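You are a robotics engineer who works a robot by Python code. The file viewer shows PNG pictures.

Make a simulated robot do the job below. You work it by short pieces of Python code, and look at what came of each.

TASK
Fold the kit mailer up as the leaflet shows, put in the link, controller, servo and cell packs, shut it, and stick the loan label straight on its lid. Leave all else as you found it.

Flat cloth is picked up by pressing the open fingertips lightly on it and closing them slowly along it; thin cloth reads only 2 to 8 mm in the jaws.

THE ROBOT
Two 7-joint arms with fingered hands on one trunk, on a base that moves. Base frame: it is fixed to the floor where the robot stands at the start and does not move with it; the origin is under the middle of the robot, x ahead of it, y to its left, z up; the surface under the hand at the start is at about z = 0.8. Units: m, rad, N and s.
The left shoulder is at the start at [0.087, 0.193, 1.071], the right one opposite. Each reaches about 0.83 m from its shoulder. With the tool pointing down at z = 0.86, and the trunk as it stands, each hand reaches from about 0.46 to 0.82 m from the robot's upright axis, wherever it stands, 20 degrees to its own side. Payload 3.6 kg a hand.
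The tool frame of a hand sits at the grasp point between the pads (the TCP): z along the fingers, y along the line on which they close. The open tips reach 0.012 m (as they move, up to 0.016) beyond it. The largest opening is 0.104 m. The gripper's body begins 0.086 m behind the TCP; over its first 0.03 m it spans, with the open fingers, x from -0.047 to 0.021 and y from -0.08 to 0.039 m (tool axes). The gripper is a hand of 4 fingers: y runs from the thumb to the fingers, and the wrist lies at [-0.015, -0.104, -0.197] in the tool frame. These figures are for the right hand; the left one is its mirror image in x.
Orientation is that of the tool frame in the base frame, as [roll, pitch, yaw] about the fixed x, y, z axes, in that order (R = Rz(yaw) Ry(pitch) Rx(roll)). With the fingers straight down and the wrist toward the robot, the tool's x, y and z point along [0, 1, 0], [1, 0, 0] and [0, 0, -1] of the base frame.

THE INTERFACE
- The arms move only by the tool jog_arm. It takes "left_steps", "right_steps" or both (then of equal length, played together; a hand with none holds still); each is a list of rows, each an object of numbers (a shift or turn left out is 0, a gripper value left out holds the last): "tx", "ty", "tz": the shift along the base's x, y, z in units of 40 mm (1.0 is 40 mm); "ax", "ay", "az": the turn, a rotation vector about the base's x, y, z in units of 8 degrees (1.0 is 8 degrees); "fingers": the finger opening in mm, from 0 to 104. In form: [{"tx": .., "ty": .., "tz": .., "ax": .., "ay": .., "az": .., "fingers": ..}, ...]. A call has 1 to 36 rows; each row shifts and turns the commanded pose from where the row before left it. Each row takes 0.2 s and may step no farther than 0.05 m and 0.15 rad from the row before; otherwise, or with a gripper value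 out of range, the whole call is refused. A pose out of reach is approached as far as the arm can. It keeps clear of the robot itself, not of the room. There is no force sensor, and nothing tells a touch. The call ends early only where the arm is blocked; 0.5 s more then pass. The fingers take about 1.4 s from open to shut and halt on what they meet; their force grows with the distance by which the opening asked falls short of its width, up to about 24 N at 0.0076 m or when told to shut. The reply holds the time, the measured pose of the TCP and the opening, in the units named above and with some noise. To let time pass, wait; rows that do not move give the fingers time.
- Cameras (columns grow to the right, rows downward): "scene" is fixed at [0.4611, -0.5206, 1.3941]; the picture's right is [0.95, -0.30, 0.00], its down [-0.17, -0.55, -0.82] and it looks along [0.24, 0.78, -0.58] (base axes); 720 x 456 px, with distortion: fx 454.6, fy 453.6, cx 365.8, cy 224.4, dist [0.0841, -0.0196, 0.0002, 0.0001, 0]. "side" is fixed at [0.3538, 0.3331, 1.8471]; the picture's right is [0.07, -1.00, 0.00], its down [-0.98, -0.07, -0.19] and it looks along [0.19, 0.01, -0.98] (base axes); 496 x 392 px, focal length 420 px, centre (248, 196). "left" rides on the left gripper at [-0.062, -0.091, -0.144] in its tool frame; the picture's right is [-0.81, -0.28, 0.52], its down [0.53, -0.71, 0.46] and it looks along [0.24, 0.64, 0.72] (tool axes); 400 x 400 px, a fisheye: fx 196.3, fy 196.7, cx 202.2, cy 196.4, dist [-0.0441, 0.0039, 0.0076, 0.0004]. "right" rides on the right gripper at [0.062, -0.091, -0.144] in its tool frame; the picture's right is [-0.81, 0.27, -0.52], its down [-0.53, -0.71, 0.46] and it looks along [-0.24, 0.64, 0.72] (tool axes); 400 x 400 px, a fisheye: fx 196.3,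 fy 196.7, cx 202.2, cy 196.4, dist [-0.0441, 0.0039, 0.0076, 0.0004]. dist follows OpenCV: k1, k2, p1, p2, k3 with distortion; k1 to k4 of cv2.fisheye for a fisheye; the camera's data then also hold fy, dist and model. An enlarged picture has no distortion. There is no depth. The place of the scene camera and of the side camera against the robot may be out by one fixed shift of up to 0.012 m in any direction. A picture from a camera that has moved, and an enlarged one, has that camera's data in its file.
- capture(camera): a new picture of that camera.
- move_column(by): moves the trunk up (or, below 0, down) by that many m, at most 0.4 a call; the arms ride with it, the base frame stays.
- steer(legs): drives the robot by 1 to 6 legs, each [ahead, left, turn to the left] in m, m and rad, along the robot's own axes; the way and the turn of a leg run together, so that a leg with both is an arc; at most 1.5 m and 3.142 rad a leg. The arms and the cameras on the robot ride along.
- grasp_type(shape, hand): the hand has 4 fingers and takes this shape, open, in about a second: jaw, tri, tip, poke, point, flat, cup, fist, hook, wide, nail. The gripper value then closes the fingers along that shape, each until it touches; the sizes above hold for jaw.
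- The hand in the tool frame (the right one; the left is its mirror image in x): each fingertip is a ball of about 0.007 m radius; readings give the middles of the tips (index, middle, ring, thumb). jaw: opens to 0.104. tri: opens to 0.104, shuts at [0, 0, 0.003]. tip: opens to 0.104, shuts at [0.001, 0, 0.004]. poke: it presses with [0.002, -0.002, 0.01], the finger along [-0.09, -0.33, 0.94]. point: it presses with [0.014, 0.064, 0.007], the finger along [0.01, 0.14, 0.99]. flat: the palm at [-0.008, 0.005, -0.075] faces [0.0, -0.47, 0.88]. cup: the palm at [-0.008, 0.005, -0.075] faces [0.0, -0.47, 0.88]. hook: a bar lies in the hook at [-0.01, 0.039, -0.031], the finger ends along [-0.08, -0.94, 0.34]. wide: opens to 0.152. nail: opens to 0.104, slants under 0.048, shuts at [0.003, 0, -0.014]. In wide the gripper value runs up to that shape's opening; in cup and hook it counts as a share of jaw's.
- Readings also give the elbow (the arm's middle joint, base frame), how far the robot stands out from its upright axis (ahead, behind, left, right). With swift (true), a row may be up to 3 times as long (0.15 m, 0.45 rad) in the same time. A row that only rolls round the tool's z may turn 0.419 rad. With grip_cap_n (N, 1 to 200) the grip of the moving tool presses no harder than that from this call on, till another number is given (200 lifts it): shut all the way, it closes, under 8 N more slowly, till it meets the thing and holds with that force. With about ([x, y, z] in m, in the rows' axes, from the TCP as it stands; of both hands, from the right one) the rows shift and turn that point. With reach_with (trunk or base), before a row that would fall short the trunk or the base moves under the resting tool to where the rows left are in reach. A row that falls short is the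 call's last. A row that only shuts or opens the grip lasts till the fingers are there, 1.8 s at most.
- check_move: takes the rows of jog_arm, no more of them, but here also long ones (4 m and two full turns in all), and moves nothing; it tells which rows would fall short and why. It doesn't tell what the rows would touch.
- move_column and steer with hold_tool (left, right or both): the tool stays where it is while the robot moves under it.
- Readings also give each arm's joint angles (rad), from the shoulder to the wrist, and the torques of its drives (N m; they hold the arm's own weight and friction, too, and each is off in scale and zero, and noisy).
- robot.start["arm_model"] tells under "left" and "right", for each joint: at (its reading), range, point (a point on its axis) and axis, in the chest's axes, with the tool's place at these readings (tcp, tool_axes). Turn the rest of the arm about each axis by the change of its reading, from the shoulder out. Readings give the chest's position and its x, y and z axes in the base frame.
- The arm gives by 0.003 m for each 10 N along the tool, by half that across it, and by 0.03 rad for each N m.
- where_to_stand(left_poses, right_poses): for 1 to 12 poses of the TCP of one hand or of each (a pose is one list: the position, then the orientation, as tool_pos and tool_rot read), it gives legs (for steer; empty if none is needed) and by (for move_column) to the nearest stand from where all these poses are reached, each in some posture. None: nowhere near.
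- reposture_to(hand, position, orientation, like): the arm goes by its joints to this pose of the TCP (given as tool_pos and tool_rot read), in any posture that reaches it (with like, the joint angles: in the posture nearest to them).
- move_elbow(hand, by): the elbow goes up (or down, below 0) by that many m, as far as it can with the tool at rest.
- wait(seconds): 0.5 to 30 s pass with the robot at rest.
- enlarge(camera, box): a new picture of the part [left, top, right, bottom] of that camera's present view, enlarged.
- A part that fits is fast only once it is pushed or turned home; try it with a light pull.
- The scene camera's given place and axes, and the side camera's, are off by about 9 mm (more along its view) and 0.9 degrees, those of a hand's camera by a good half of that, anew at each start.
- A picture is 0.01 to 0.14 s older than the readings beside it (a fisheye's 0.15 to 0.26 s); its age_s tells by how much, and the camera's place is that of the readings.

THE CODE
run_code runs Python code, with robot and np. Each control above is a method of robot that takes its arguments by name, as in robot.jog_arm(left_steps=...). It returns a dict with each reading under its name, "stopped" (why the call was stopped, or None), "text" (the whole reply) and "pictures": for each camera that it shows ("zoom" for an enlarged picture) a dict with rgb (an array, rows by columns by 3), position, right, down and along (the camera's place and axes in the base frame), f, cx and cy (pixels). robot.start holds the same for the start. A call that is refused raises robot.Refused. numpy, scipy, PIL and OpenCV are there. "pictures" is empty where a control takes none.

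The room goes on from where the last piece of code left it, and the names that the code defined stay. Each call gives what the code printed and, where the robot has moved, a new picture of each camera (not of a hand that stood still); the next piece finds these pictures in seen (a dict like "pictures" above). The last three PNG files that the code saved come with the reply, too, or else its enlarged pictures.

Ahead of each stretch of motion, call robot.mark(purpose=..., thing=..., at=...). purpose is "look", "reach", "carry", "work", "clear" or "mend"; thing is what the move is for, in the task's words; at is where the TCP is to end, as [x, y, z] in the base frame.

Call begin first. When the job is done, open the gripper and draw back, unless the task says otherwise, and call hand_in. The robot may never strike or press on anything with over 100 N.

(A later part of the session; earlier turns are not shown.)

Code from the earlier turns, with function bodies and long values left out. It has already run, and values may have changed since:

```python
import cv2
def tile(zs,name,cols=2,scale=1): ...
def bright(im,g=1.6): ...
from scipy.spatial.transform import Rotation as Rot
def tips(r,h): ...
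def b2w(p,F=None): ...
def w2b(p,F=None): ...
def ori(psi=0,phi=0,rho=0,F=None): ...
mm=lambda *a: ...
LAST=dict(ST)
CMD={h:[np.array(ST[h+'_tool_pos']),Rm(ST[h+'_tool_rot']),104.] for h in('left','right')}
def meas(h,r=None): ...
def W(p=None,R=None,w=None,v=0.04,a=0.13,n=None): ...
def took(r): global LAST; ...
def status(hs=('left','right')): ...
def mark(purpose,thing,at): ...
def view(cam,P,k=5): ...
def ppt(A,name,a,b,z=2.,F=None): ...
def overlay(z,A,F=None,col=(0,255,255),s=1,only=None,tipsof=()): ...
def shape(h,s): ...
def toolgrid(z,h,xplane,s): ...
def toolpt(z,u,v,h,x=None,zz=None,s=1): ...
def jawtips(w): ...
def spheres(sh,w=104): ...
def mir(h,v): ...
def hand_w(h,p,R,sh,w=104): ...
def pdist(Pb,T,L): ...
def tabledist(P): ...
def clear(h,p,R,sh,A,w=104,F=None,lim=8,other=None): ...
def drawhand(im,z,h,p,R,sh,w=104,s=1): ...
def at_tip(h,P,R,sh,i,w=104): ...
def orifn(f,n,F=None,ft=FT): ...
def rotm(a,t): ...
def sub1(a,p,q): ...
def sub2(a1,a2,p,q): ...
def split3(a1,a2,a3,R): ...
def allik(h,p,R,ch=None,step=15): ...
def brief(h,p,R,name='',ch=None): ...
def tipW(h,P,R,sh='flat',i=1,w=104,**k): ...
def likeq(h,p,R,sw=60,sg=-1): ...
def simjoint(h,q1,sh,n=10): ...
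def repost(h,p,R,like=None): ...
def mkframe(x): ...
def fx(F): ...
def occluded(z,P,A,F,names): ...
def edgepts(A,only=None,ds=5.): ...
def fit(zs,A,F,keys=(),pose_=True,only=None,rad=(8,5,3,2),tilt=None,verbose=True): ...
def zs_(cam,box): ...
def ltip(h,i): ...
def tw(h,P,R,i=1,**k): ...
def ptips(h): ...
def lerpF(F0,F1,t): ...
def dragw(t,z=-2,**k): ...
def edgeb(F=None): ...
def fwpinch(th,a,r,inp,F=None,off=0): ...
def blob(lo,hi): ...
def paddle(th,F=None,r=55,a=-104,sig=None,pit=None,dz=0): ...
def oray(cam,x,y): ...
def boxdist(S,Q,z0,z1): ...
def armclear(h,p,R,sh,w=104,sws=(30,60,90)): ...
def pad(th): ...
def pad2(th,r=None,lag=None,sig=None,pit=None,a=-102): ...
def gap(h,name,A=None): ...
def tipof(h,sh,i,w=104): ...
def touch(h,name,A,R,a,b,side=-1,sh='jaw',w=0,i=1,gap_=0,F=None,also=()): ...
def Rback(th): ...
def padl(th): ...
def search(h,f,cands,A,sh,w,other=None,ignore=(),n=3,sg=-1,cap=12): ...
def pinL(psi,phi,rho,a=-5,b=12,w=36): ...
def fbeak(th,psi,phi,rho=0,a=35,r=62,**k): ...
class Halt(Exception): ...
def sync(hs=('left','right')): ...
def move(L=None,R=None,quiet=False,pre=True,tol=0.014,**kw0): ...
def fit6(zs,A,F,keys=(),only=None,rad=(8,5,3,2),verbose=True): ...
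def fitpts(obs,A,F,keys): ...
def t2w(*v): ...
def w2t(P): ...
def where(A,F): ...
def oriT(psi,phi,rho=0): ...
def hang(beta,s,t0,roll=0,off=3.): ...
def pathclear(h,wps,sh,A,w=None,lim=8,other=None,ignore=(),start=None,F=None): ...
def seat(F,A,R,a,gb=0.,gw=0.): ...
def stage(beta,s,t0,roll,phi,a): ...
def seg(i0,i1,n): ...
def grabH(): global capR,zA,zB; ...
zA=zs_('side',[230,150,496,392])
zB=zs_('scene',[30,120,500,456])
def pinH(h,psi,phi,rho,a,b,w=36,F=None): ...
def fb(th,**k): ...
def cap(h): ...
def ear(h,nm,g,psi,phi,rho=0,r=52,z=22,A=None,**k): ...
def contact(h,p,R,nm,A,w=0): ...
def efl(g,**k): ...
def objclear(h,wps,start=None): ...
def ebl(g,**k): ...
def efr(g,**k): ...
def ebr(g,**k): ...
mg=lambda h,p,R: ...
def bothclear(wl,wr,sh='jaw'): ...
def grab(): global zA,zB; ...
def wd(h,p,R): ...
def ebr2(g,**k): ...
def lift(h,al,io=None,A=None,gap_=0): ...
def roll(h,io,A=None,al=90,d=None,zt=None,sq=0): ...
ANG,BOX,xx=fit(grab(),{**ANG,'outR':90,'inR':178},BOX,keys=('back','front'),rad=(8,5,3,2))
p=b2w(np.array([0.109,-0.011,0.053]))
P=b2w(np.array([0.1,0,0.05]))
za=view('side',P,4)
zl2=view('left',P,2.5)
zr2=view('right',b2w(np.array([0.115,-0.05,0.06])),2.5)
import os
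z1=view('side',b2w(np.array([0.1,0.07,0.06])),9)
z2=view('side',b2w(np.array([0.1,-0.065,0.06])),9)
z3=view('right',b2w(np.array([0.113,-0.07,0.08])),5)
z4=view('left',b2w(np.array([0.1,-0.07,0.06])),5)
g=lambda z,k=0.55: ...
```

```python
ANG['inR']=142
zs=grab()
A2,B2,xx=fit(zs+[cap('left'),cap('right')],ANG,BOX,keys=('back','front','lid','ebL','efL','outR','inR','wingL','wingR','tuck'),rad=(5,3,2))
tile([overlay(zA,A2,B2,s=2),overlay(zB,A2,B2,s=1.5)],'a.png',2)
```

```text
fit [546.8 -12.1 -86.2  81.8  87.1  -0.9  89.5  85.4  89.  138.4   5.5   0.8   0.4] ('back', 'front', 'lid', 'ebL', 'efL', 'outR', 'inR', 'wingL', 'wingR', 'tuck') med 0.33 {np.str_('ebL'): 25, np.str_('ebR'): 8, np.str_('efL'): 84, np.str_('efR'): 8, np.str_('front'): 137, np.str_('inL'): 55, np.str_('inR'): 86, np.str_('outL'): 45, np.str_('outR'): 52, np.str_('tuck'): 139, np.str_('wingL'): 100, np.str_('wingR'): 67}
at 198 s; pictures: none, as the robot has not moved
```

```python
ANG,BOX=A2,B2
tile([overlay(zA,A2,B2,s=2),overlay(zB,A2,B2,s=1.3)],'a.png',2,0.95)
def earpinch(th,L=54,hh=48,psi=-88,phi=0,rho=0,eb=None,name='ebL'):
    A={**ANG,'back':th}
    if eb: A[name]=eb
    R=ori(psi,phi,rho);c=ppt(A,name,-(115.5+L),76.5+hh,1.)
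    return c-R[:,2]*0.0035,R,A
for rho in (0,8,15,-8):
  for th in (81.8,91.5):
    p,R,A=earpinch(th,rho=rho)
    print(rho,th,(w2b(p)*1000).round(1),clear('left',p,R,'jaw',A,w=2,lim=15),round(wd('left',p,R),3))
  print(armclear('left',p,R,'jaw',2))
```

```text
0 81.8 [-116.    29.9   59.7] {('ebL', 0): 0.3, ('ebL', 1): -0.4, ('ebL', 2): -0.4, ('ebL', 3): 0.1, ('ebL', 10): 8.2, ('ebL', 11): 10.2, ('ebL', 12): 10.8, ('ebL', 13): 5.9} 0.488
0 91.5 [-116.    21.3   51.1] {('back', 12): 14.2, ('lid', 12): 12.2, ('lid', 20): 5.8, ('ebL', 0): 0.3, ('ebL', 1): -0.4, ('ebL', 2): -0.4, ('ebL', 3): 0.1, ('ebL', 10): 8.2, ('ebL', 11): 10.2, ('ebL', 12): 10.8, ('ebL', 13): 6.0, ('wingL', 20): 2.1, ('wingL', 21): -8.3} 0.48
[('hand-printer', 322), ('servo', 159), (30, 245, 64), (60, 199, 116), (90, 225, 183), (90, 225, 183)]
8 81.8 [-116.    29.4   59.7] {('ebL', 0): 0.3, ('ebL', 1): -0.4, ('ebL', 2): -0.4, ('ebL', 3): 0.1, ('ebL', 10): 8.3, ('ebL', 11): 10.3, ('ebL', 12): 10.9, ('ebL', 13): 5.9} 0.46
8 91.5 [-116.    20.8   51. ] {('ebL', 0): 0.3, ('ebL', 1): -0.4, ('ebL', 2): -0.4, ('ebL', 3): 0.1, ('ebL', 10): 8.3, ('ebL', 11): 10.3, ('ebL', 12): 10.9, ('ebL', 13): 5.9, ('wingL', 21): 11.9} 0.452
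[('hand-printer', 322), ('servo', 159), (30, 243, 62), (60, 190, 112), (90, 218, 183), (90, 218, 183)]
15 81.8 [-116.    29.    59.6] {('ebL', 0): 0.3, ('ebL', 1): -0.4, ('ebL', 2): -0.3, ('ebL', 3): 0.1, ('ebL', 10): 8.4, ('ebL', 11): 10.4, ('ebL', 12): 11.1, ('ebL', 13): 5.8} 0.436
15 91.5 [-116.    20.4   51. ] {('ebL', 0): 0.3, ('ebL', 1): -0.4, ('ebL', 2): -0.3, ('ebL', 3): 0.1, ('ebL', 10): 8.4, ('ebL', 11): 10.4, ('ebL', 12): 11.0, ('ebL', 13): 5.9} 0.428
[('hand-printer', 323), ('servo', 158), (30, 243, 61), (60, 185, 110), (90, 214, 180), (90, 214, 180)]
-8 81.8 [-116.    30.4   59.7] {('lid', 12): 14.5, ('lid', 20): 8.6, ('ebL', 0): 0.3, ('ebL', 1): -0.4, ('ebL', 2): -0.4, ('ebL', 3): 0.1, ('ebL', 10): 8.1, ('ebL', 11): 10.1, ('ebL', 12): 10.7, ('ebL', 13): 6.0, ('wingL', 20): 5.4, ('wingL', 21): -4.0} 0.516
-8 91.5 [-116.    21.8   51. ] {('back', 12): 9.2, ('lid', 12): 0.9, ('lid', 20): -6.6, ('ebL', 0): 0.3, ('ebL', 1): -0.4, ('ebL', 2): -0.4, ('ebL', 3): 0.1, ('ebL', 10): 8.1, ('ebL', 11): 10.1, ('ebL', 12): 10.7, ('ebL', 13): 6.0, ('wingL', 21): -27.8, ('wingL', 12): 11.3, ('wingL', 20): -13.5} 0.508
[('hand-printer', 321), ('servo', 160), (30, 250, 71), (60, 211, 120), (90, 233, 179), (90, 233, 179)]
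at 198 s; pictures: a.png
```

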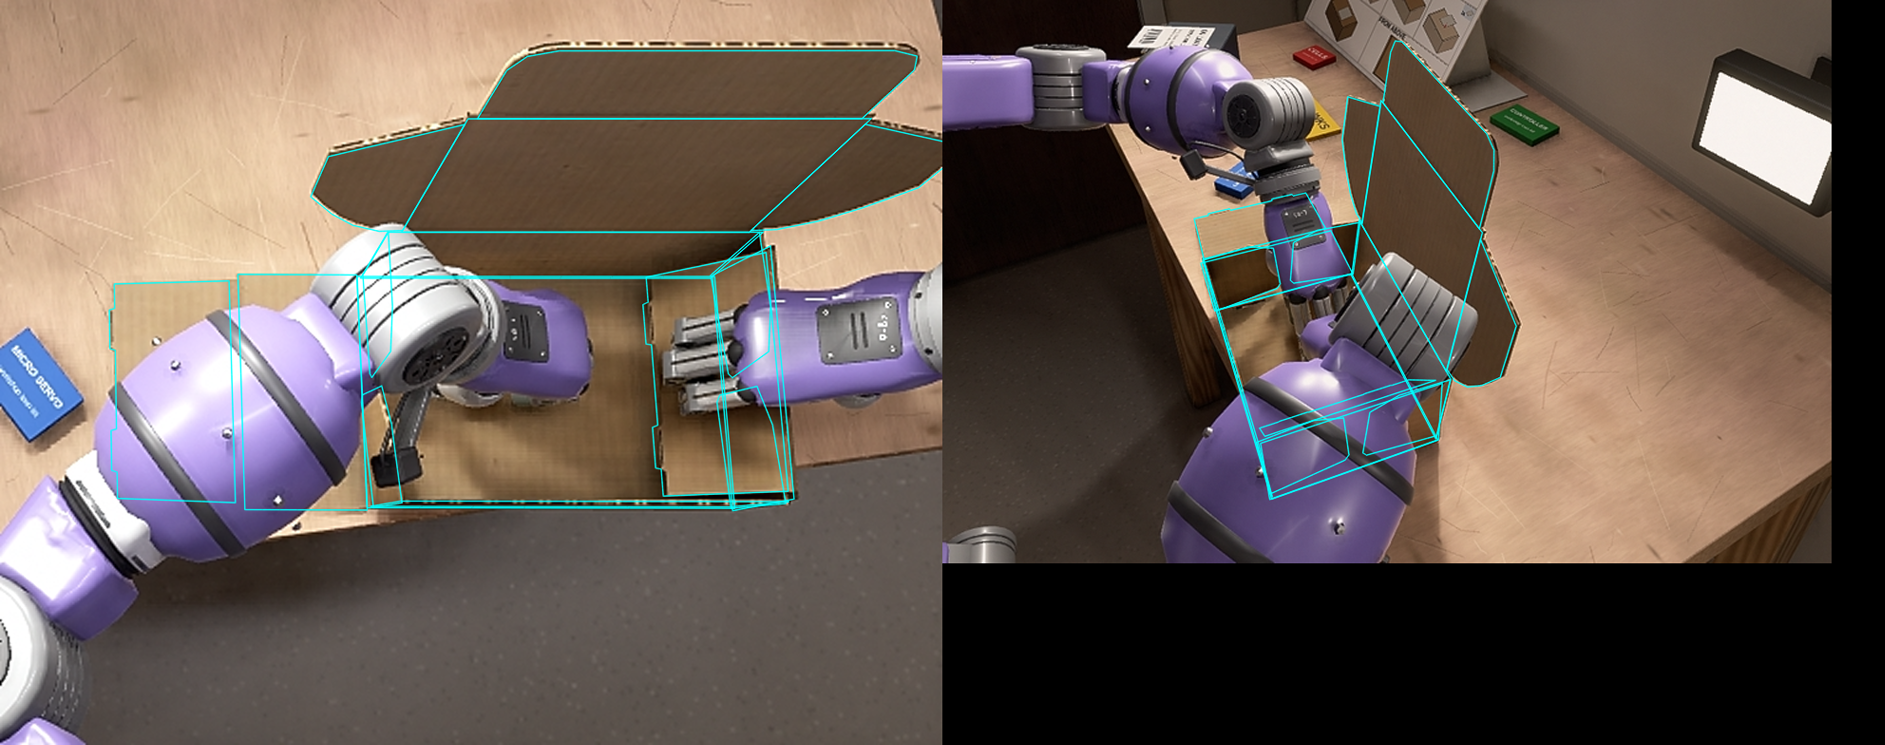

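```python
p1,R1,A1=earpinch(81.8,L=52,hh=46,rho=14)
print(clear('right',*meas('right'),'jaw',{**ANG,'back':92},w=40,lim=20))
up=np.array([0,0,1.])
wl=[W(b2w(mm(-50,4,62)),ori(-88,0,5),w=38),W(b2w(mm(-72,10,101)),ori(-88,0,10),w=38),W(b2w(mm(-108,19,100)),R1,w=36),W(p1-R1[:,2]*0.022,w=34,v=0.03),W(p1,w=30,v=0.02)]
pathclear('left',wl,'jaw',ANG,lim=12,ignore=('base','table'))
mark('reach','kit mailer, left back ear (to hold the back wall upright)',p1)
move(L=wl)
move(L=[W(w=0)])
zs=grab();zl=cap('left')
tile([overlay(zA,ANG,BOX,s=2,only=('ebL','efL','back','front','inR')),overlay(zl,ANG,BOX,s=2,only=('ebL','efL'))],'a.png',2,0.95)
```

```text
{('efR', 3): 15.6, ('efR', 13): 19.7, ('ebR', 3): 13.5, ('ebR', 13): 17.7, ('outR', 3): 7.5, ('outR', 13): 11.4, ('inR', 0): -4.2, ('inR', 1): -5.0, ('inR', 2): -1.6, ('inR', 10): 12.1, ('inR', 11): 12.3, ('inR', 12): 15.3}
left worst {}
left box [-114.9   31.    55.7] err(box) [ 1.   0.3 -1.6] rot err [0.3 0.2 0.3] w 0.0307 q [ 1.75  0.77 -1.04  1.7   1.52 -1.18 -0.75]
t 200.6 stopped None
left box [-115.3   30.7   55.7] err(box) [ 0.6 -0.1 -1.6] rot err [0.2 0.3 0.1] w 0.0014 q [ 1.75  0.77 -1.04  1.7   1.52 -1.18 -0.75]
t 202.4 stopped None
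at 202 s; pictures: scene, right, left, side, a.png
```

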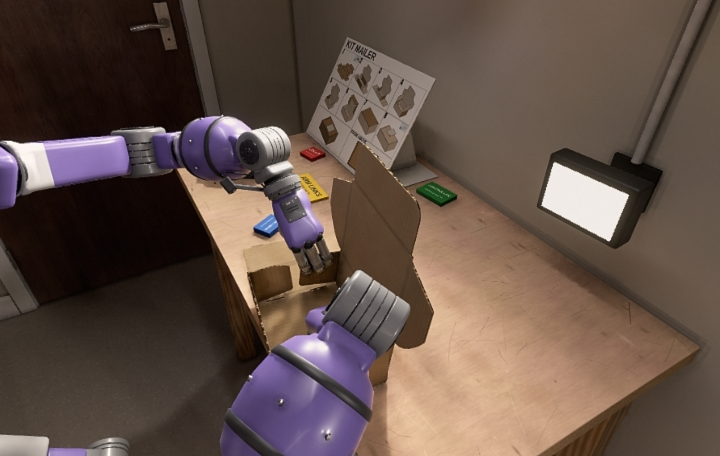

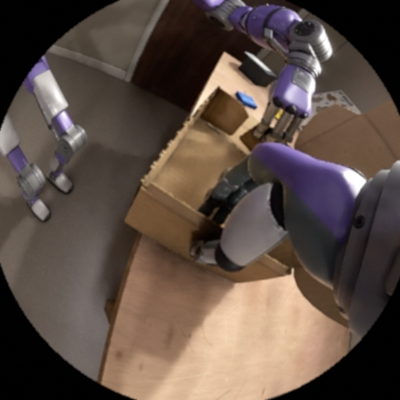

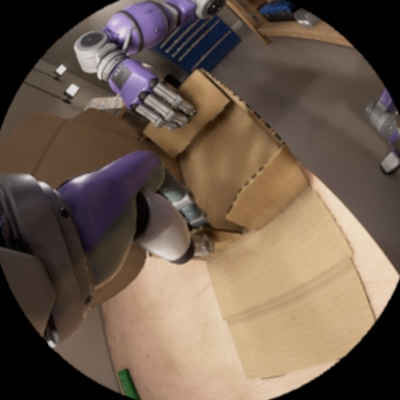

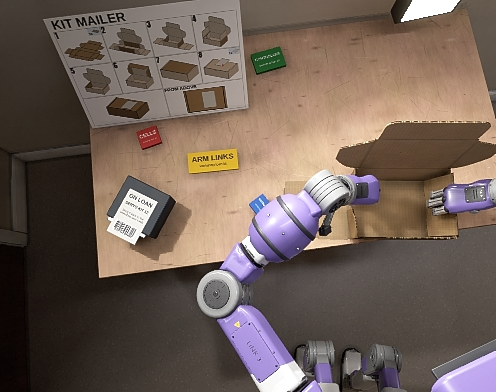

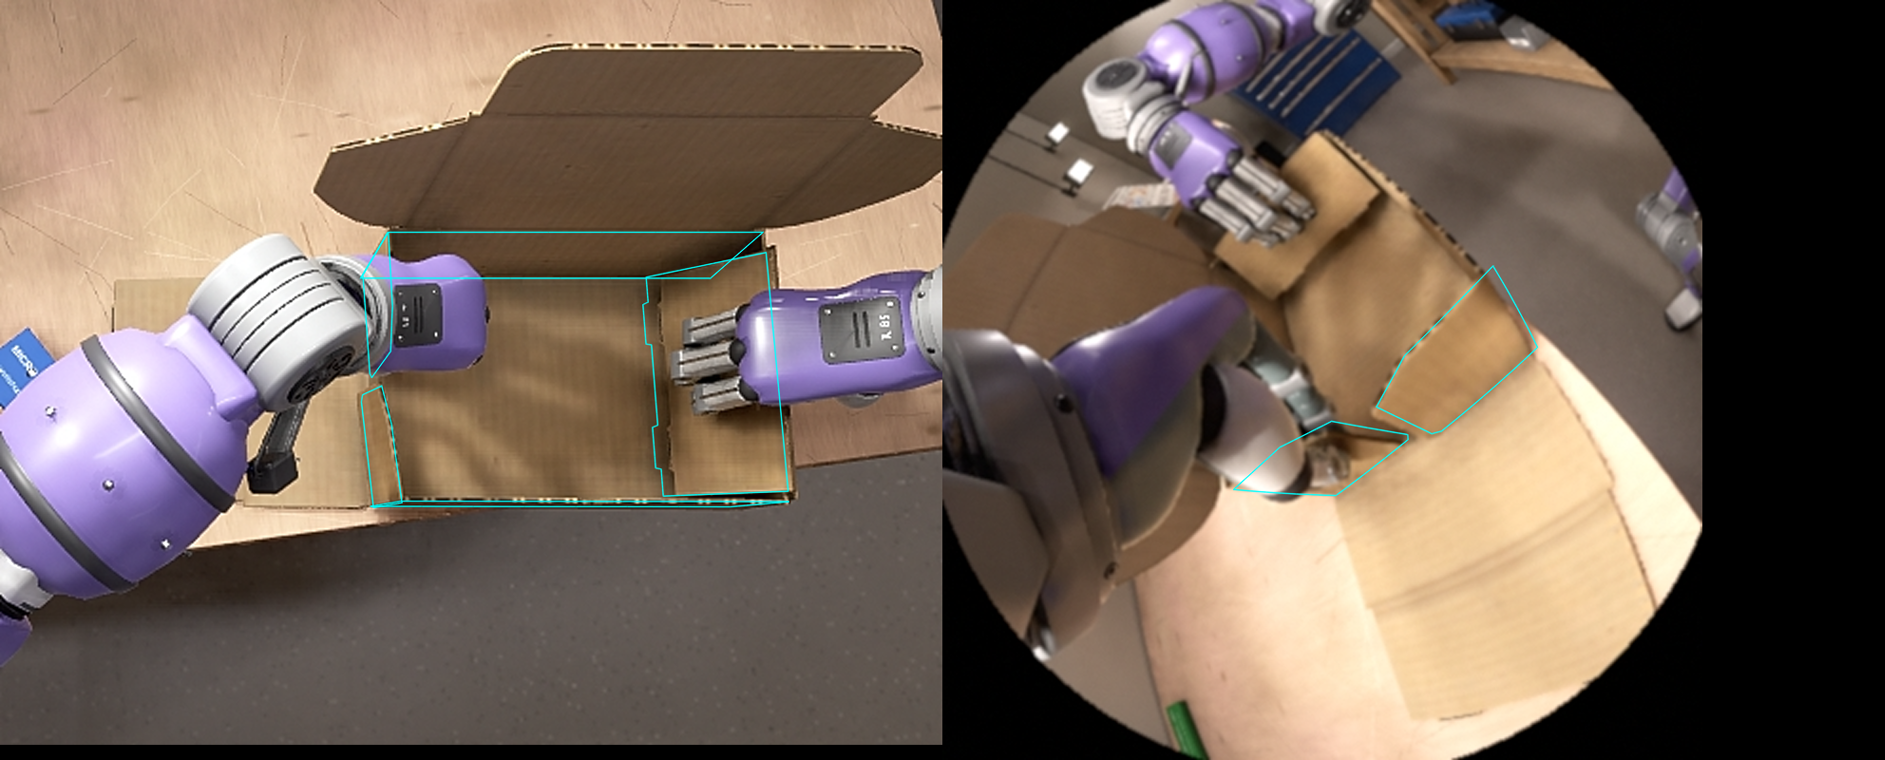

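```python
status(('right',));print((w2b(tips(LAST,'right'))*1000).round(1))
def about_back(p,R,deg):
    c=b2w(mm(0,76.5,1));Q=Rot.from_rotvec(BOX[1][:,0]*np.radians(deg)).as_matrix();return c+Q@(p-c),Q@R
pL0,RL0=CMD['left'][0].copy(),CMD['left'][1].copy()
pa,Ra=about_back(pL0,RL0,4.5);pb,Rb=about_back(pL0,RL0,9.0)
print((w2b(pb)*1000).round(1),clear('left',pb,Rb,'jaw',{**ANG,'back':91},w=2,lim=15))
pr=b2w(mm(101,-11,56));print(clear('right',pr,CMD['right'][1],'jaw',ANG,w=52,lim=8))
```

```text
right box [109.2 -10.   55.2] err(box) [ 1.4 -0.5  2.2] rot err [-0.3  0.1  0.1] w 0.0274 q [ 1.65  0.59 -0.77  1.49  1.57 -1.64 -0.9 ]
t 202.4 stopped None
[[ 87.7 -17.1  50.2]
 [ 84.8   0.9  50.4]
 [ 88.1  17.8  53.6]
 [126.1 -10.9  53.8]]
[-116.    22.5   49.5] {('ebL', 0): 0.3, ('ebL', 1): -0.4, ('ebL', 2): -0.3, ('ebL', 3): 0.1, ('ebL', 10): 8.4, ('ebL', 11): 10.4, ('ebL', 12): 11.0, ('ebL', 13): 5.8}
{('outR', 3): 7.4, ('inR', 0): 4.7, ('inR', 1): 4.0, ('inR', 2): 7.4}
at 202 s; pictures: none, as the robot has not moved
```

```python
mark('work','kit mailer, back wall upright',pb)
move(L=[W(pa,Ra,n=2),W(pb,Rb,n=2)])
status(('right',));print((w2b(tips(LAST,'right'))*1000).round(1))
zs=grab();zl=cap('left');zr=cap('right')
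A2,B2,xx=fit(zs+[zl,zr],{**ANG,'back':89,'inR':155},BOX,keys=('back','front','lid','efL','outR','inR','wingL','wingR','tuck'),rad=(12,8,5,3,2))
tile([overlay(zA,A2,B2,s=2),overlay(zl,A2,B2,s=2,only=('inR','front'))],'a.png',2,0.95)
```

```text
left box [-114.9   23.4   55.1] err(box) [1.  0.9 5.6] rot err [ 0.7 -0.1  0.1] w 0.0005 q [ 1.7   0.85 -1.06  1.87  1.37 -1.04 -0.7 ]
t 203.8 stopped None
right box [109.4 -10.6  54.9] err(box) [ 1.6 -1.   1.9] rot err [-0.5 -0.   0.1] w 0.027 q [ 1.65  0.59 -0.77  1.48  1.56 -1.64 -0.9 ]
t 203.8 stopped None
[[ 88.  -17.6  49.9]
 [ 85.3  -0.6  49.7]
 [ 88.4  17.3  53.2]
 [126.3 -11.5  53.5]]
fit [545.1 -12.8 -85.4  81.5  86.4  -0.4  83.9  84.3 146.8   6.9   2.9  27.6] ('back', 'front', 'lid', 'efL', 'outR', 'inR', 'wingL', 'wingR', 'tuck') med 0.42 {np.str_('ebL'): 61, np.str_('ebR'): 10, np.str_('efL'): 119, np.str_('efR'): 9, np.str_('front'): 132, np.str_('inL'): 78, np.str_('inR'): 113, np.str_('outL'): 47, np.str_('outR'): 37, np.str_('tuck'): 50, np.str_('wingL'): 128, np.str_('wingR'): 69}
at 204 s; pictures: scene, left, side, a.png
```

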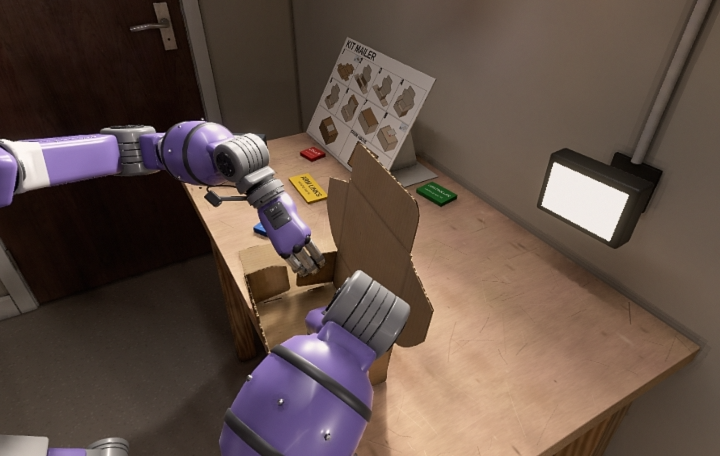

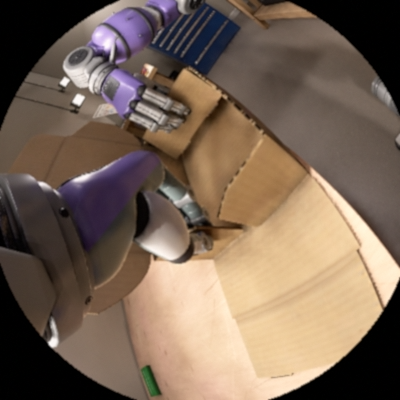

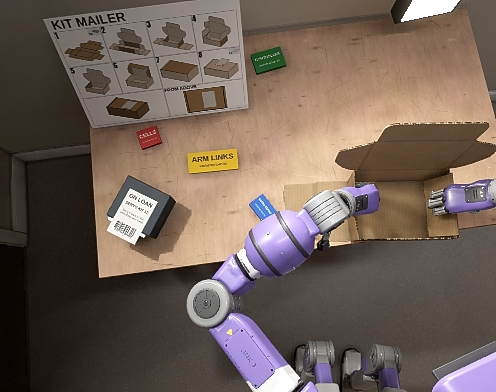

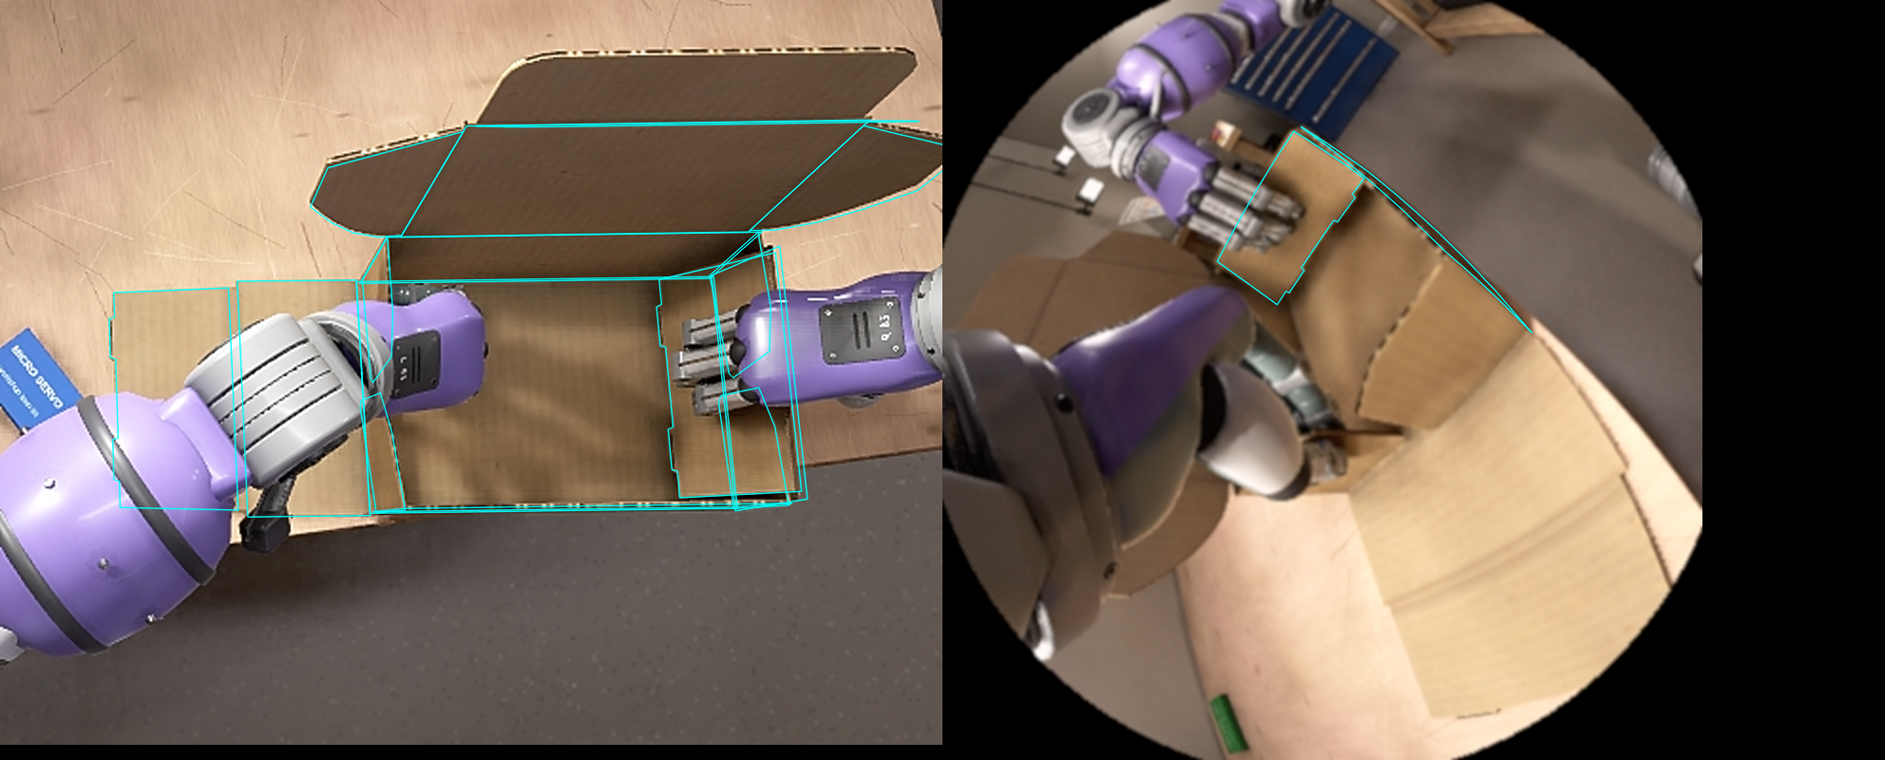

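```python
pr=b2w(mm(101,-11,56))
mark('mend','kit mailer, right inner panel (free the ear)',pr)
CMD['right'][2]=27.
move(R=[W(pr,w=54,n=3)])
status(('left',));print((w2b(tips(LAST,'right'))*1000).round(1))
zs=grab();zl=cap('left');zr=cap('right')
A2,B2,xx=fit(zs+[zl,zr],{**ANG,'back':88,'inR':135},B2,keys=('back','front','lid','efL','outR','inR','wingL','wingR'),rad=(12,8,5,3,2))
tile([overlay(zA,A2,B2,s=2),overlay(zl,A2,B2,s=2,only=('inR','front'))],'a.png',2,0.95)
```

```text
right box [102.1 -11.8  57. ] err(box) [ 1.1 -0.8  1. ] rot err [-0.4 -0.3 -0. ] w 0.0521 q [ 1.65  0.58 -0.77  1.5   1.56 -1.64 -0.87]
t 204.9 stopped None
left box [-115.4   20.8   48.5] err(box) [ 0.6 -1.7 -1. ] rot err [0.1 0.1 0. ] w 0.0004 q [ 1.69  0.85 -1.06  1.88  1.37 -1.04 -0.7 ]
t 204.9 stopped None
[[ 67.  -17.9  51.6]
 [ 67.4  -0.3  51.3]
 [ 70.2  14.9  54.6]
 [136.4 -11.7  57.5]]
fit [545.6  -6.7 -86.5  90.   86.8  -0.8  83.   85.7 139.8   5.6   0.1] ('back', 'front', 'lid', 'efL', 'outR', 'inR', 'wingL', 'wingR') med 0.33 {np.str_('ebL'): 41, np.str_('ebR'): 2, np.str_('efL'): 110, np.str_('efR'): 14, np.str_('front'): 134, np.str_('inL'): 86, np.str_('inR'): 116, np.str_('outL'): 55, np.str_('outR'): 46, np.str_('tuck'): 146, np.str_('wingL'): 128, np.str_('wingR'): 68}
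at 205 s; pictures: scene, right, left, side, a.png
```

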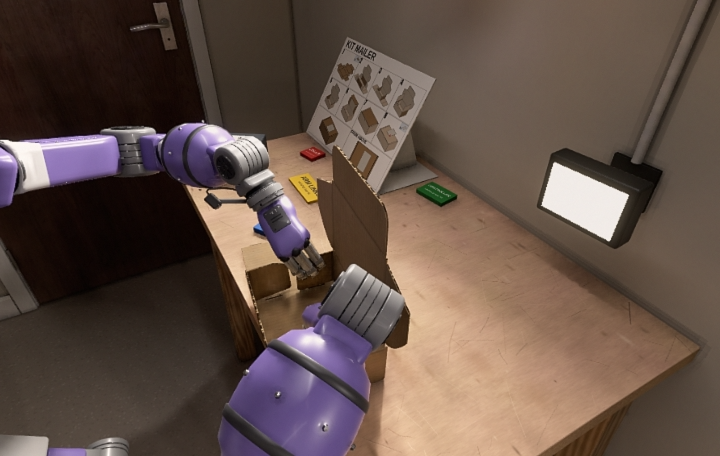

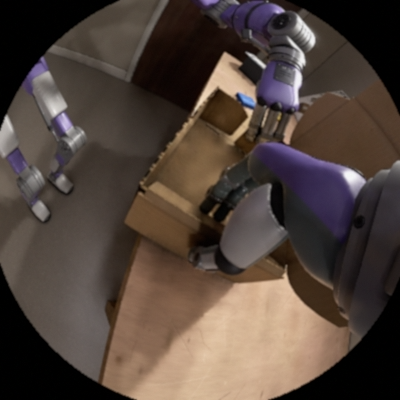

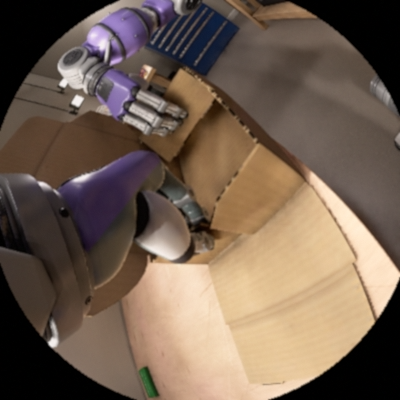

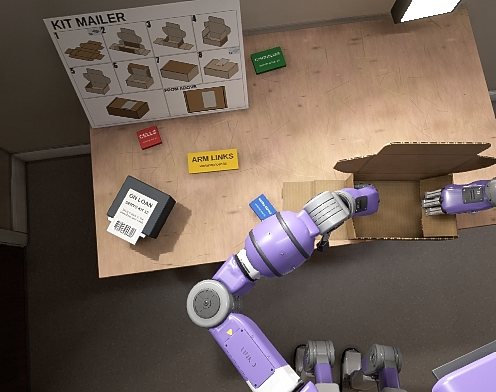

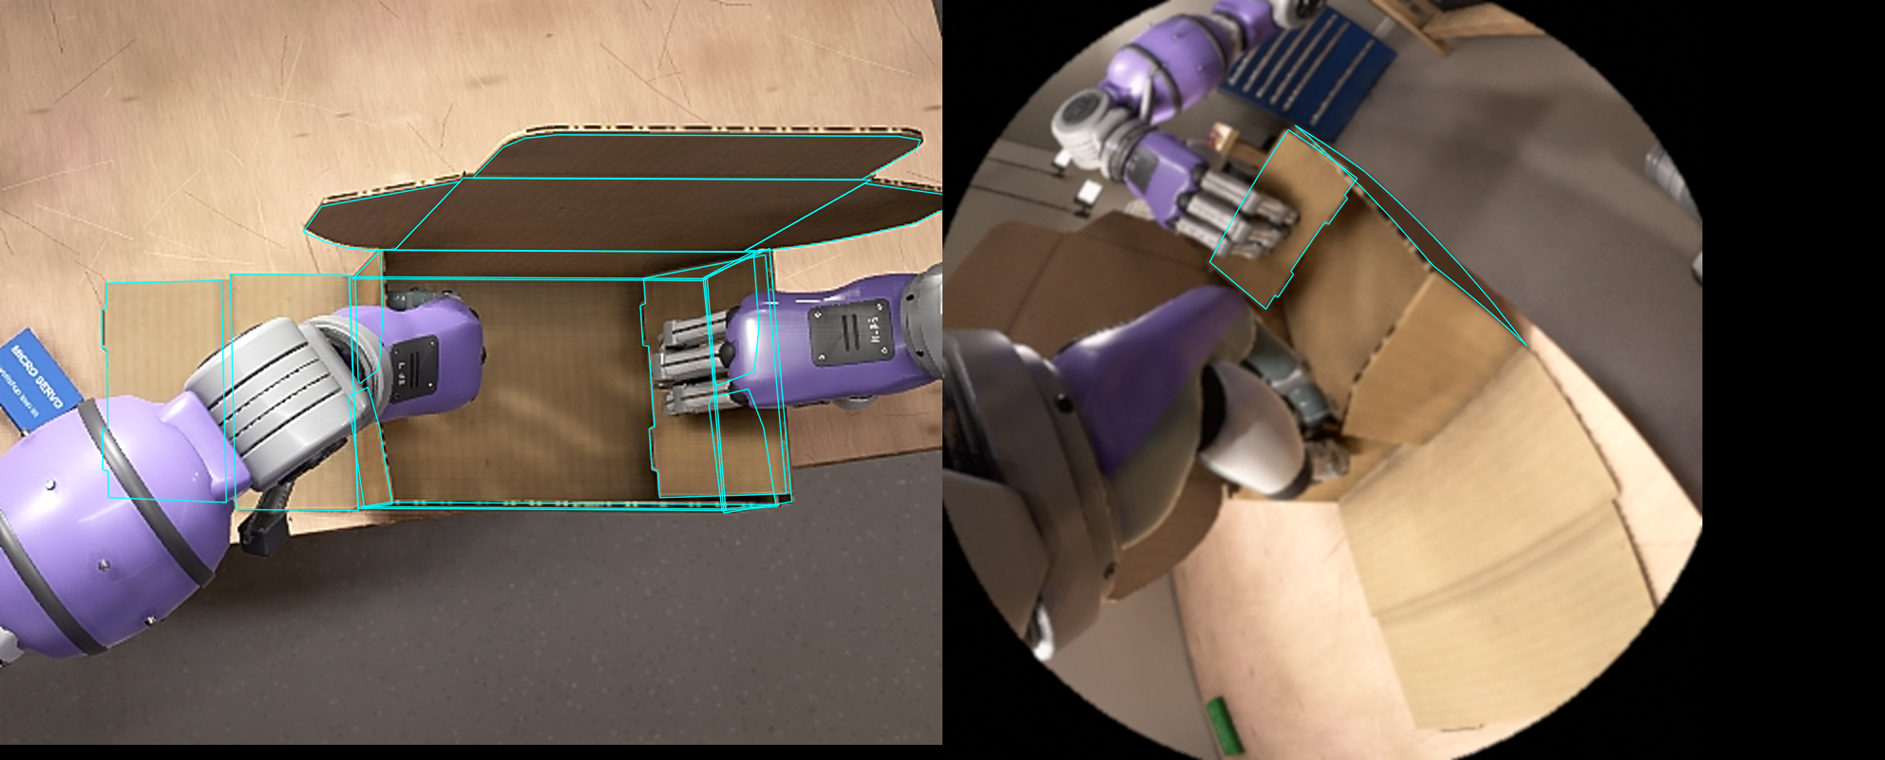

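```python
ANG,BOX=A2,B2
ws=[roll('right',io)[0] for io in (140,150,160)]
for w_ in ws: print((w2b(w_['p'])*1000).round(1),round(w_['w'],1))
print(clear('right',ws[-1]['p'],ws[-1]['R'],'jaw',{**ANG,'inR':160,'outR':90},w=ws[-1]['w'],lim=12))
mark('work','kit mailer, right inner panel',ws[-1]['p'])
for w_ in ws: w_['n']=2
move(R=ws)
status(('left',));print((w2b(tips(LAST,'right'))*1000).round(1))
zs=grab();zl=cap('left');zr=cap('right')
A2,B2,xx=fit(zs+[zl,zr],{**ANG,'inR':158,'outR':89},BOX,keys=('back','front','lid','efL','outR','inR','wingL','wingR'),rad=(8,5,3,2))
tile([overlay(zA,A2,B2,s=2),overlay(zl,A2,B2,s=2,only=('inR','front'))],'a.png',2,0.95)
```

```text
[100.5 -11.   47.6] 39.4
[103.4 -11.   41.8] 33.0
[106.8 -11.   37.8] 25.4
{('efR', 3): 7.2, ('ebR', 3): 9.8, ('outR', 3): 0.1, ('outR', 13): 6.2, ('inR', 0): 0.2, ('inR', 1): -0.1, ('inR', 2): 1.7}
right box [108.5 -12.1  39. ] err(box) [ 1.8 -1.1  1.2] rot err [-0.4 -0.1  0.4] w 0.0377 q [ 1.56  0.6  -0.71  1.48  1.62 -1.57 -0.96]
t 206.6 stopped None
left box [-109.9   21.2   48.2] err(box) [ 0.7 -1.6 -1.3] rot err [0.1 0.1 0. ] w 0.0005 q [ 1.69  0.85 -1.06  1.87  1.37 -1.04 -0.7 ]
t 206.6 stopped None
[[ 81.6 -18.4  36.8]
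 [ 80.6  -2.7  38.3]
 [ 81.4  15.2  40.9]
 [126.5 -11.9  36.3]]
fit [546.1  -5.4 -86.6  90.5  86.7  -1.1  82.7  85.7 156.6   5.3   0.3] ('back', 'front', 'lid', 'efL', 'outR', 'inR', 'wingL', 'wingR') med 0.36 {np.str_('ebL'): 57, np.str_('ebR'): 1, np.str_('efL'): 109, np.str_('efR'): 6, np.str_('front'): 144, np.str_('inL'): 87, np.str_('inR'): 92, np.str_('outL'): 60, np.str_('outR'): 46, np.str_('tuck'): 159, np.str_('wingL'): 129, np.str_('wingR'): 69}
at 207 s; pictures: scene, right, side, a.png
```

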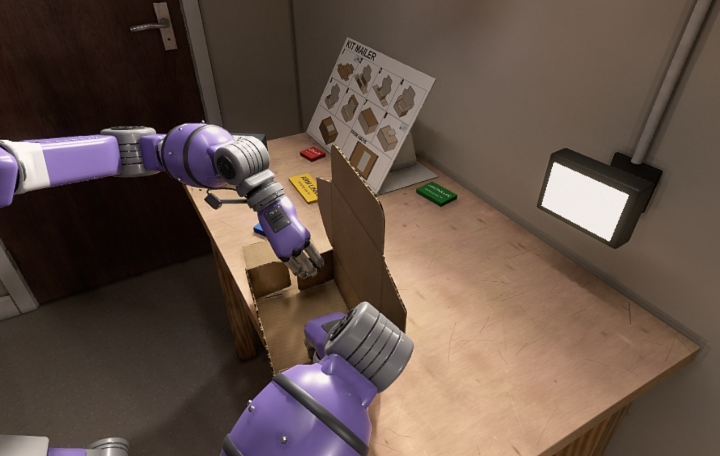

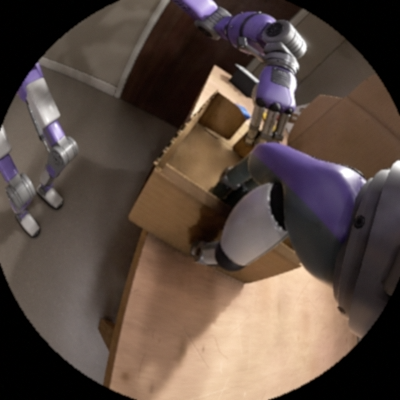

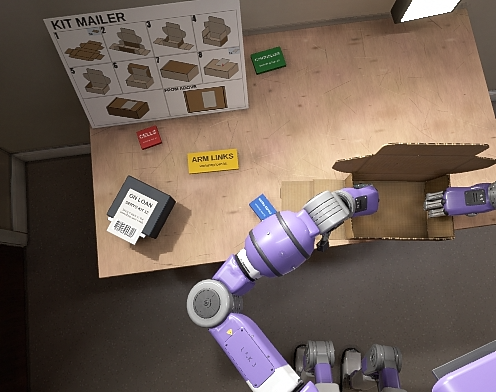

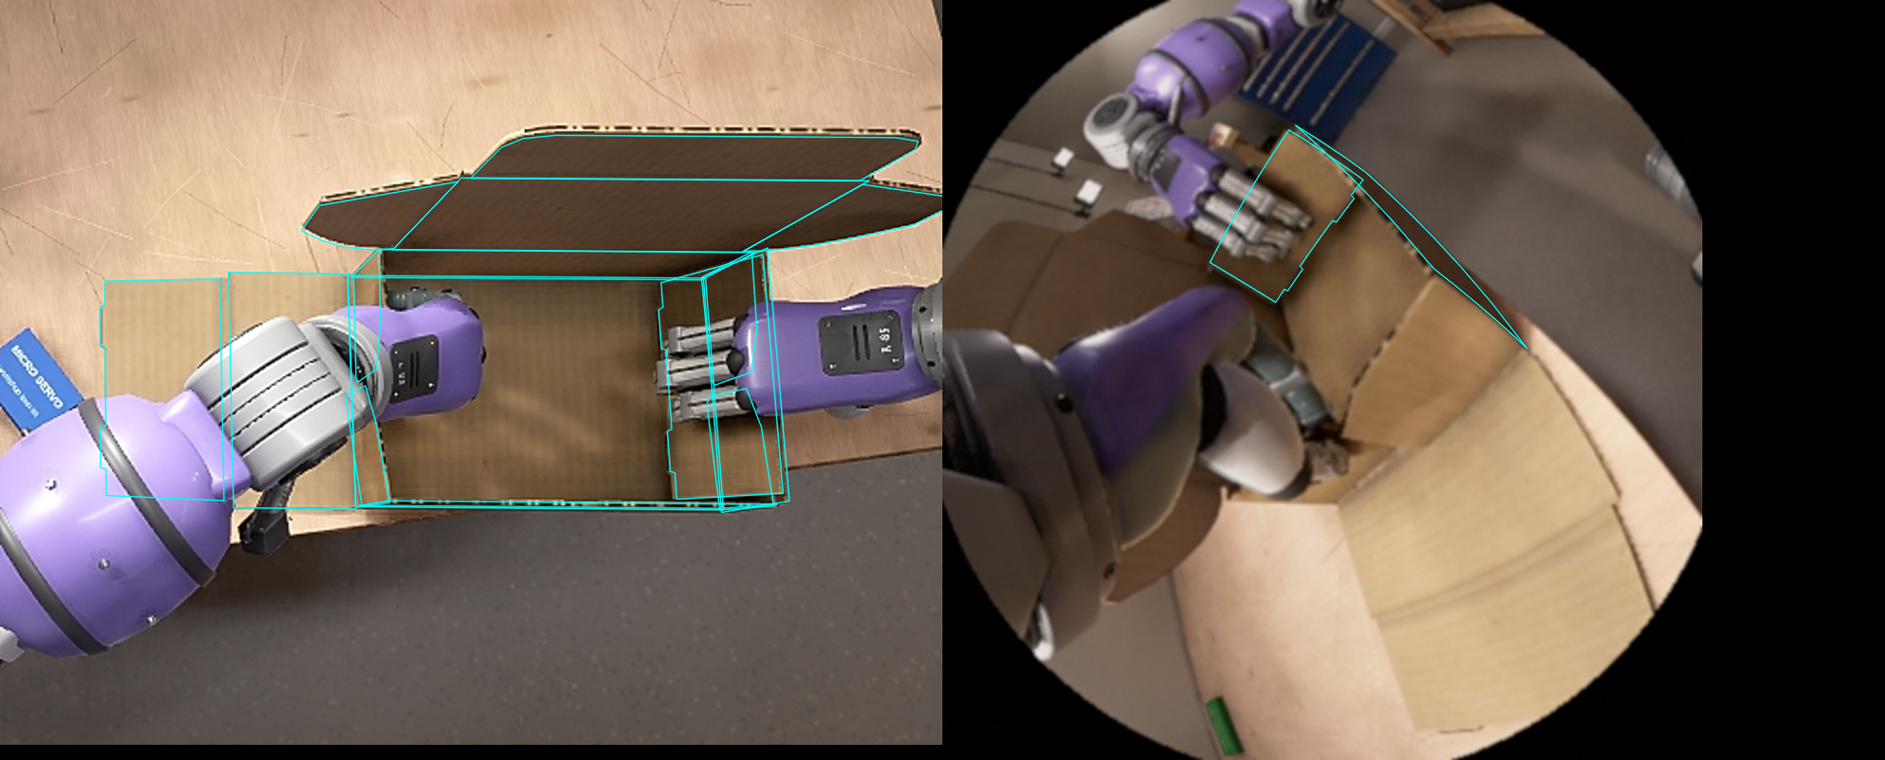

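```python
ANG,BOX=A2,B2
w_=roll('right',170)[0];print((w2b(w_['p'])*1000).round(1),w_['w'])
w_['w']=0;w_['n']=3
move(R=[w_]);print((w2b(tips(LAST,'right'))*1000).round(1))
r=robot.wait(seconds=1.0);took(r);status();print((w2b(tips(LAST,'right'))*1000).round(1))
zs=grab();zl=cap('left');zr=cap('right')
A2,B2,xx=fit(zs+[zl,zr],{**ANG,'inR':168,'outR':89},BOX,keys=('back','front','lid','efL','outR','inR','wingL','wingR'),rad=(8,5,3,2))
z3=view('right',b2w(np.array([0.113,-0.07,0.08])),4)
tile([overlay(zA,A2,B2,s=2),cv2.resize(bright(z3['rgb']),None,fx=2,fy=2)],'a.png',2,0.95)
```

```text
[110.6 -11.   34.6] 17.220072475825553
right box [112.6 -10.8  36.5] err(box) [2.  0.2 1.9] rot err [-0.5  0.1  0.2] w 0.0155 q [ 1.58  0.6  -0.74  1.49  1.57 -1.59 -0.94]
t 208.6 stopped None
[[ 97.9 -16.4  33.6]
 [ 98.1  -0.6  34.1]
 [ 97.4  16.2  37.9]
 [116.8 -10.8  36.7]]
left box [-109.1   21.6   48.9] err(box) [ 0.4 -0.3 -0.6] rot err [0.1 0.  0.1] w 0.0002 q [ 1.69  0.85 -1.06  1.87  1.37 -1.04 -0.7 ]
right box [112.3 -11.   36.6] err(box) [ 1.7 -0.   2. ] rot err [-0.5  0.1  0.2] w 0.0142 q [ 1.58  0.6  -0.74  1.49  1.58 -1.59 -0.94]
t 209.6 stopped None
[[ 97.6 -16.7  33.7]
 [ 98.4  -0.3  35.2]
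 [ 97.1  15.9  38. ]
 [117.2 -11.   36.7]]
fit [544.8   2.9 -86.8  90.7  86.9  -0.6  83.5  89.7 179.6   6.3  -0.2] ('back', 'front', 'lid', 'efL', 'outR', 'inR', 'wingL', 'wingR') med 0.41 {np.str_('ebL'): 42, np.str_('ebR'): 11, np.str_('efL'): 108, np.str_('efR'): 37, np.str_('front'): 147, np.str_('inL'): 88, np.str_('inR'): 83, np.str_('outL'): 53, np.str_('outR'): 58, np.str_('tuck'): 144, np.str_('wingL'): 121, np.str_('wingR'): 74}
at 210 s; pictures: scene, right, side, a.png
```

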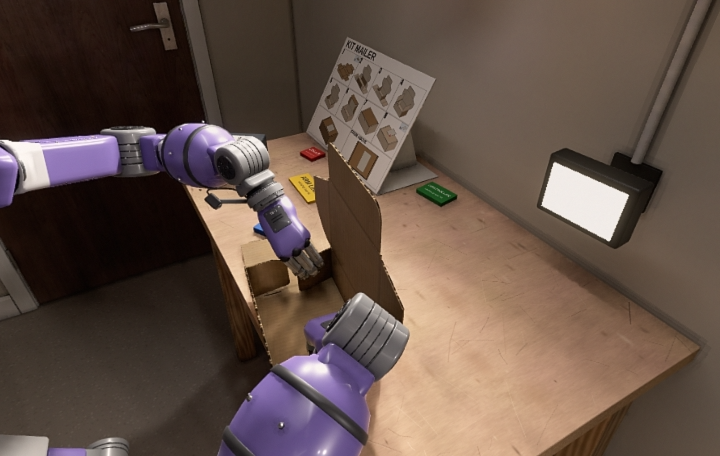

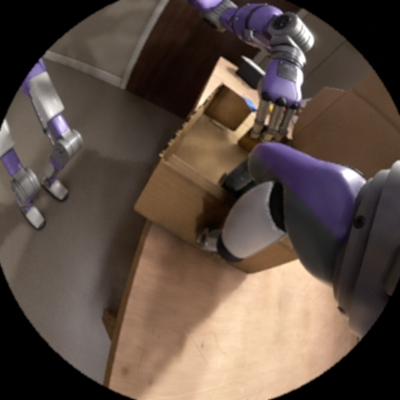

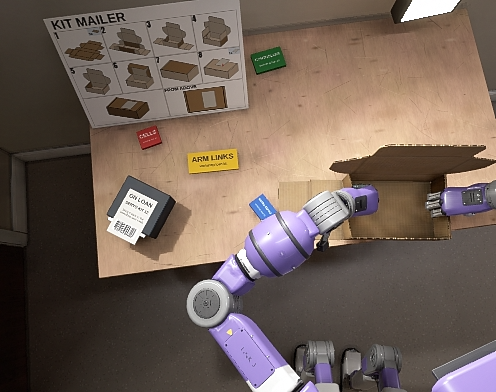

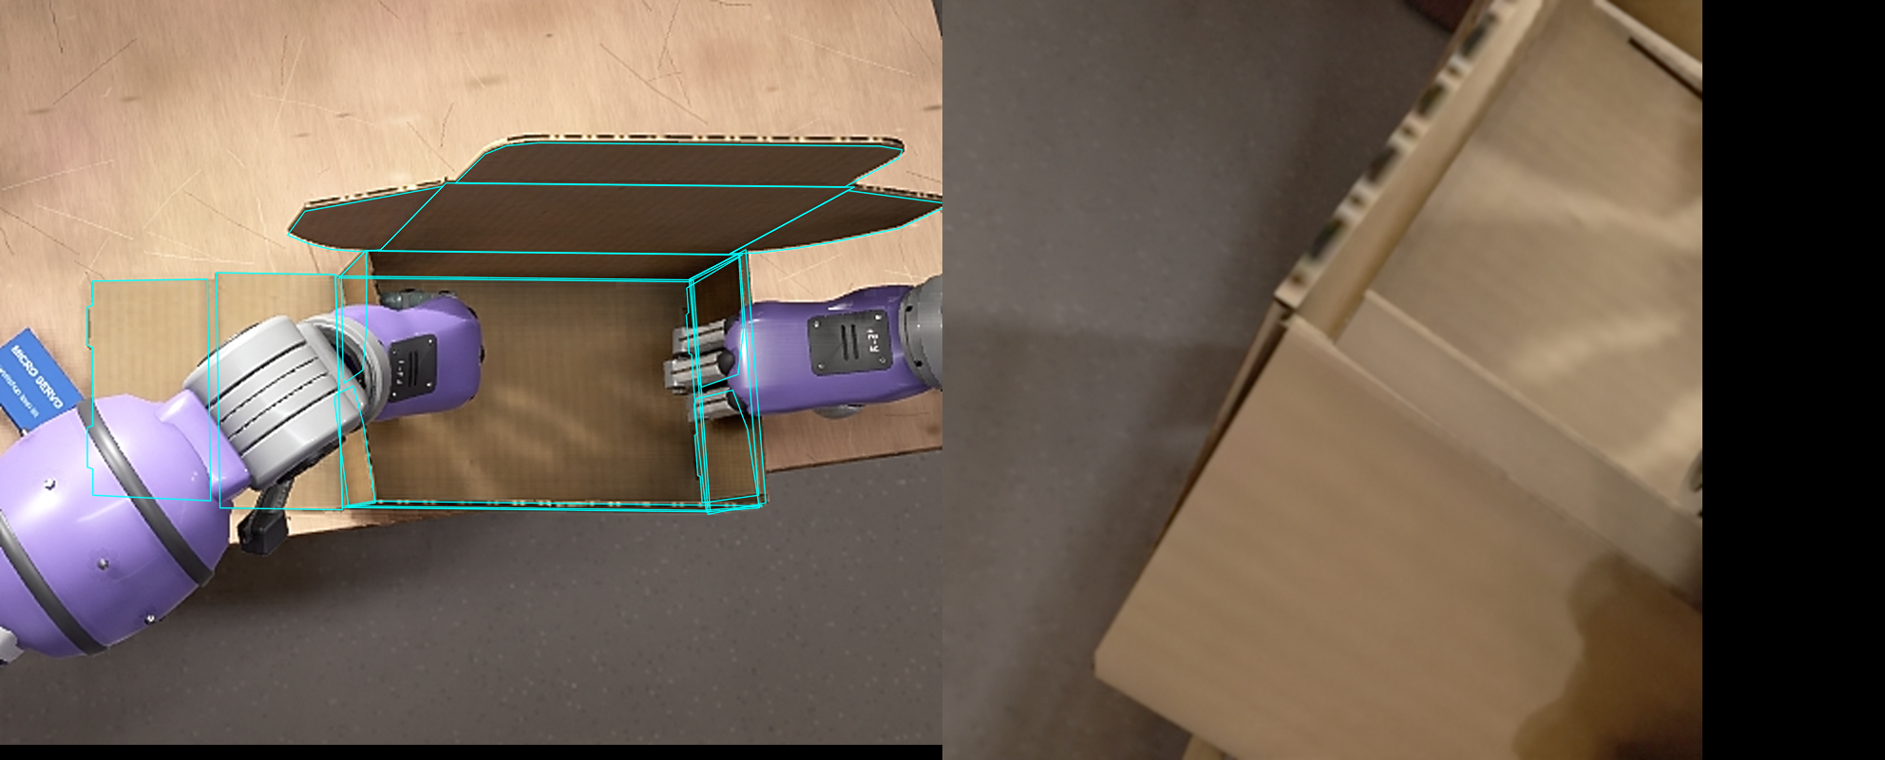

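```python
ANG,BOX=A2,B2;ANG['inR']=180;ANG['outR']=90;ANG['efR']=90;ANG['ebR']=90;ANG['ebL']=89
print(edgeb())
```

```text
[-113.8, -101.9, -89.8, -78.3, -72.3, -54.9]
at 210 s; pictures: none, as the robot has not moved
```

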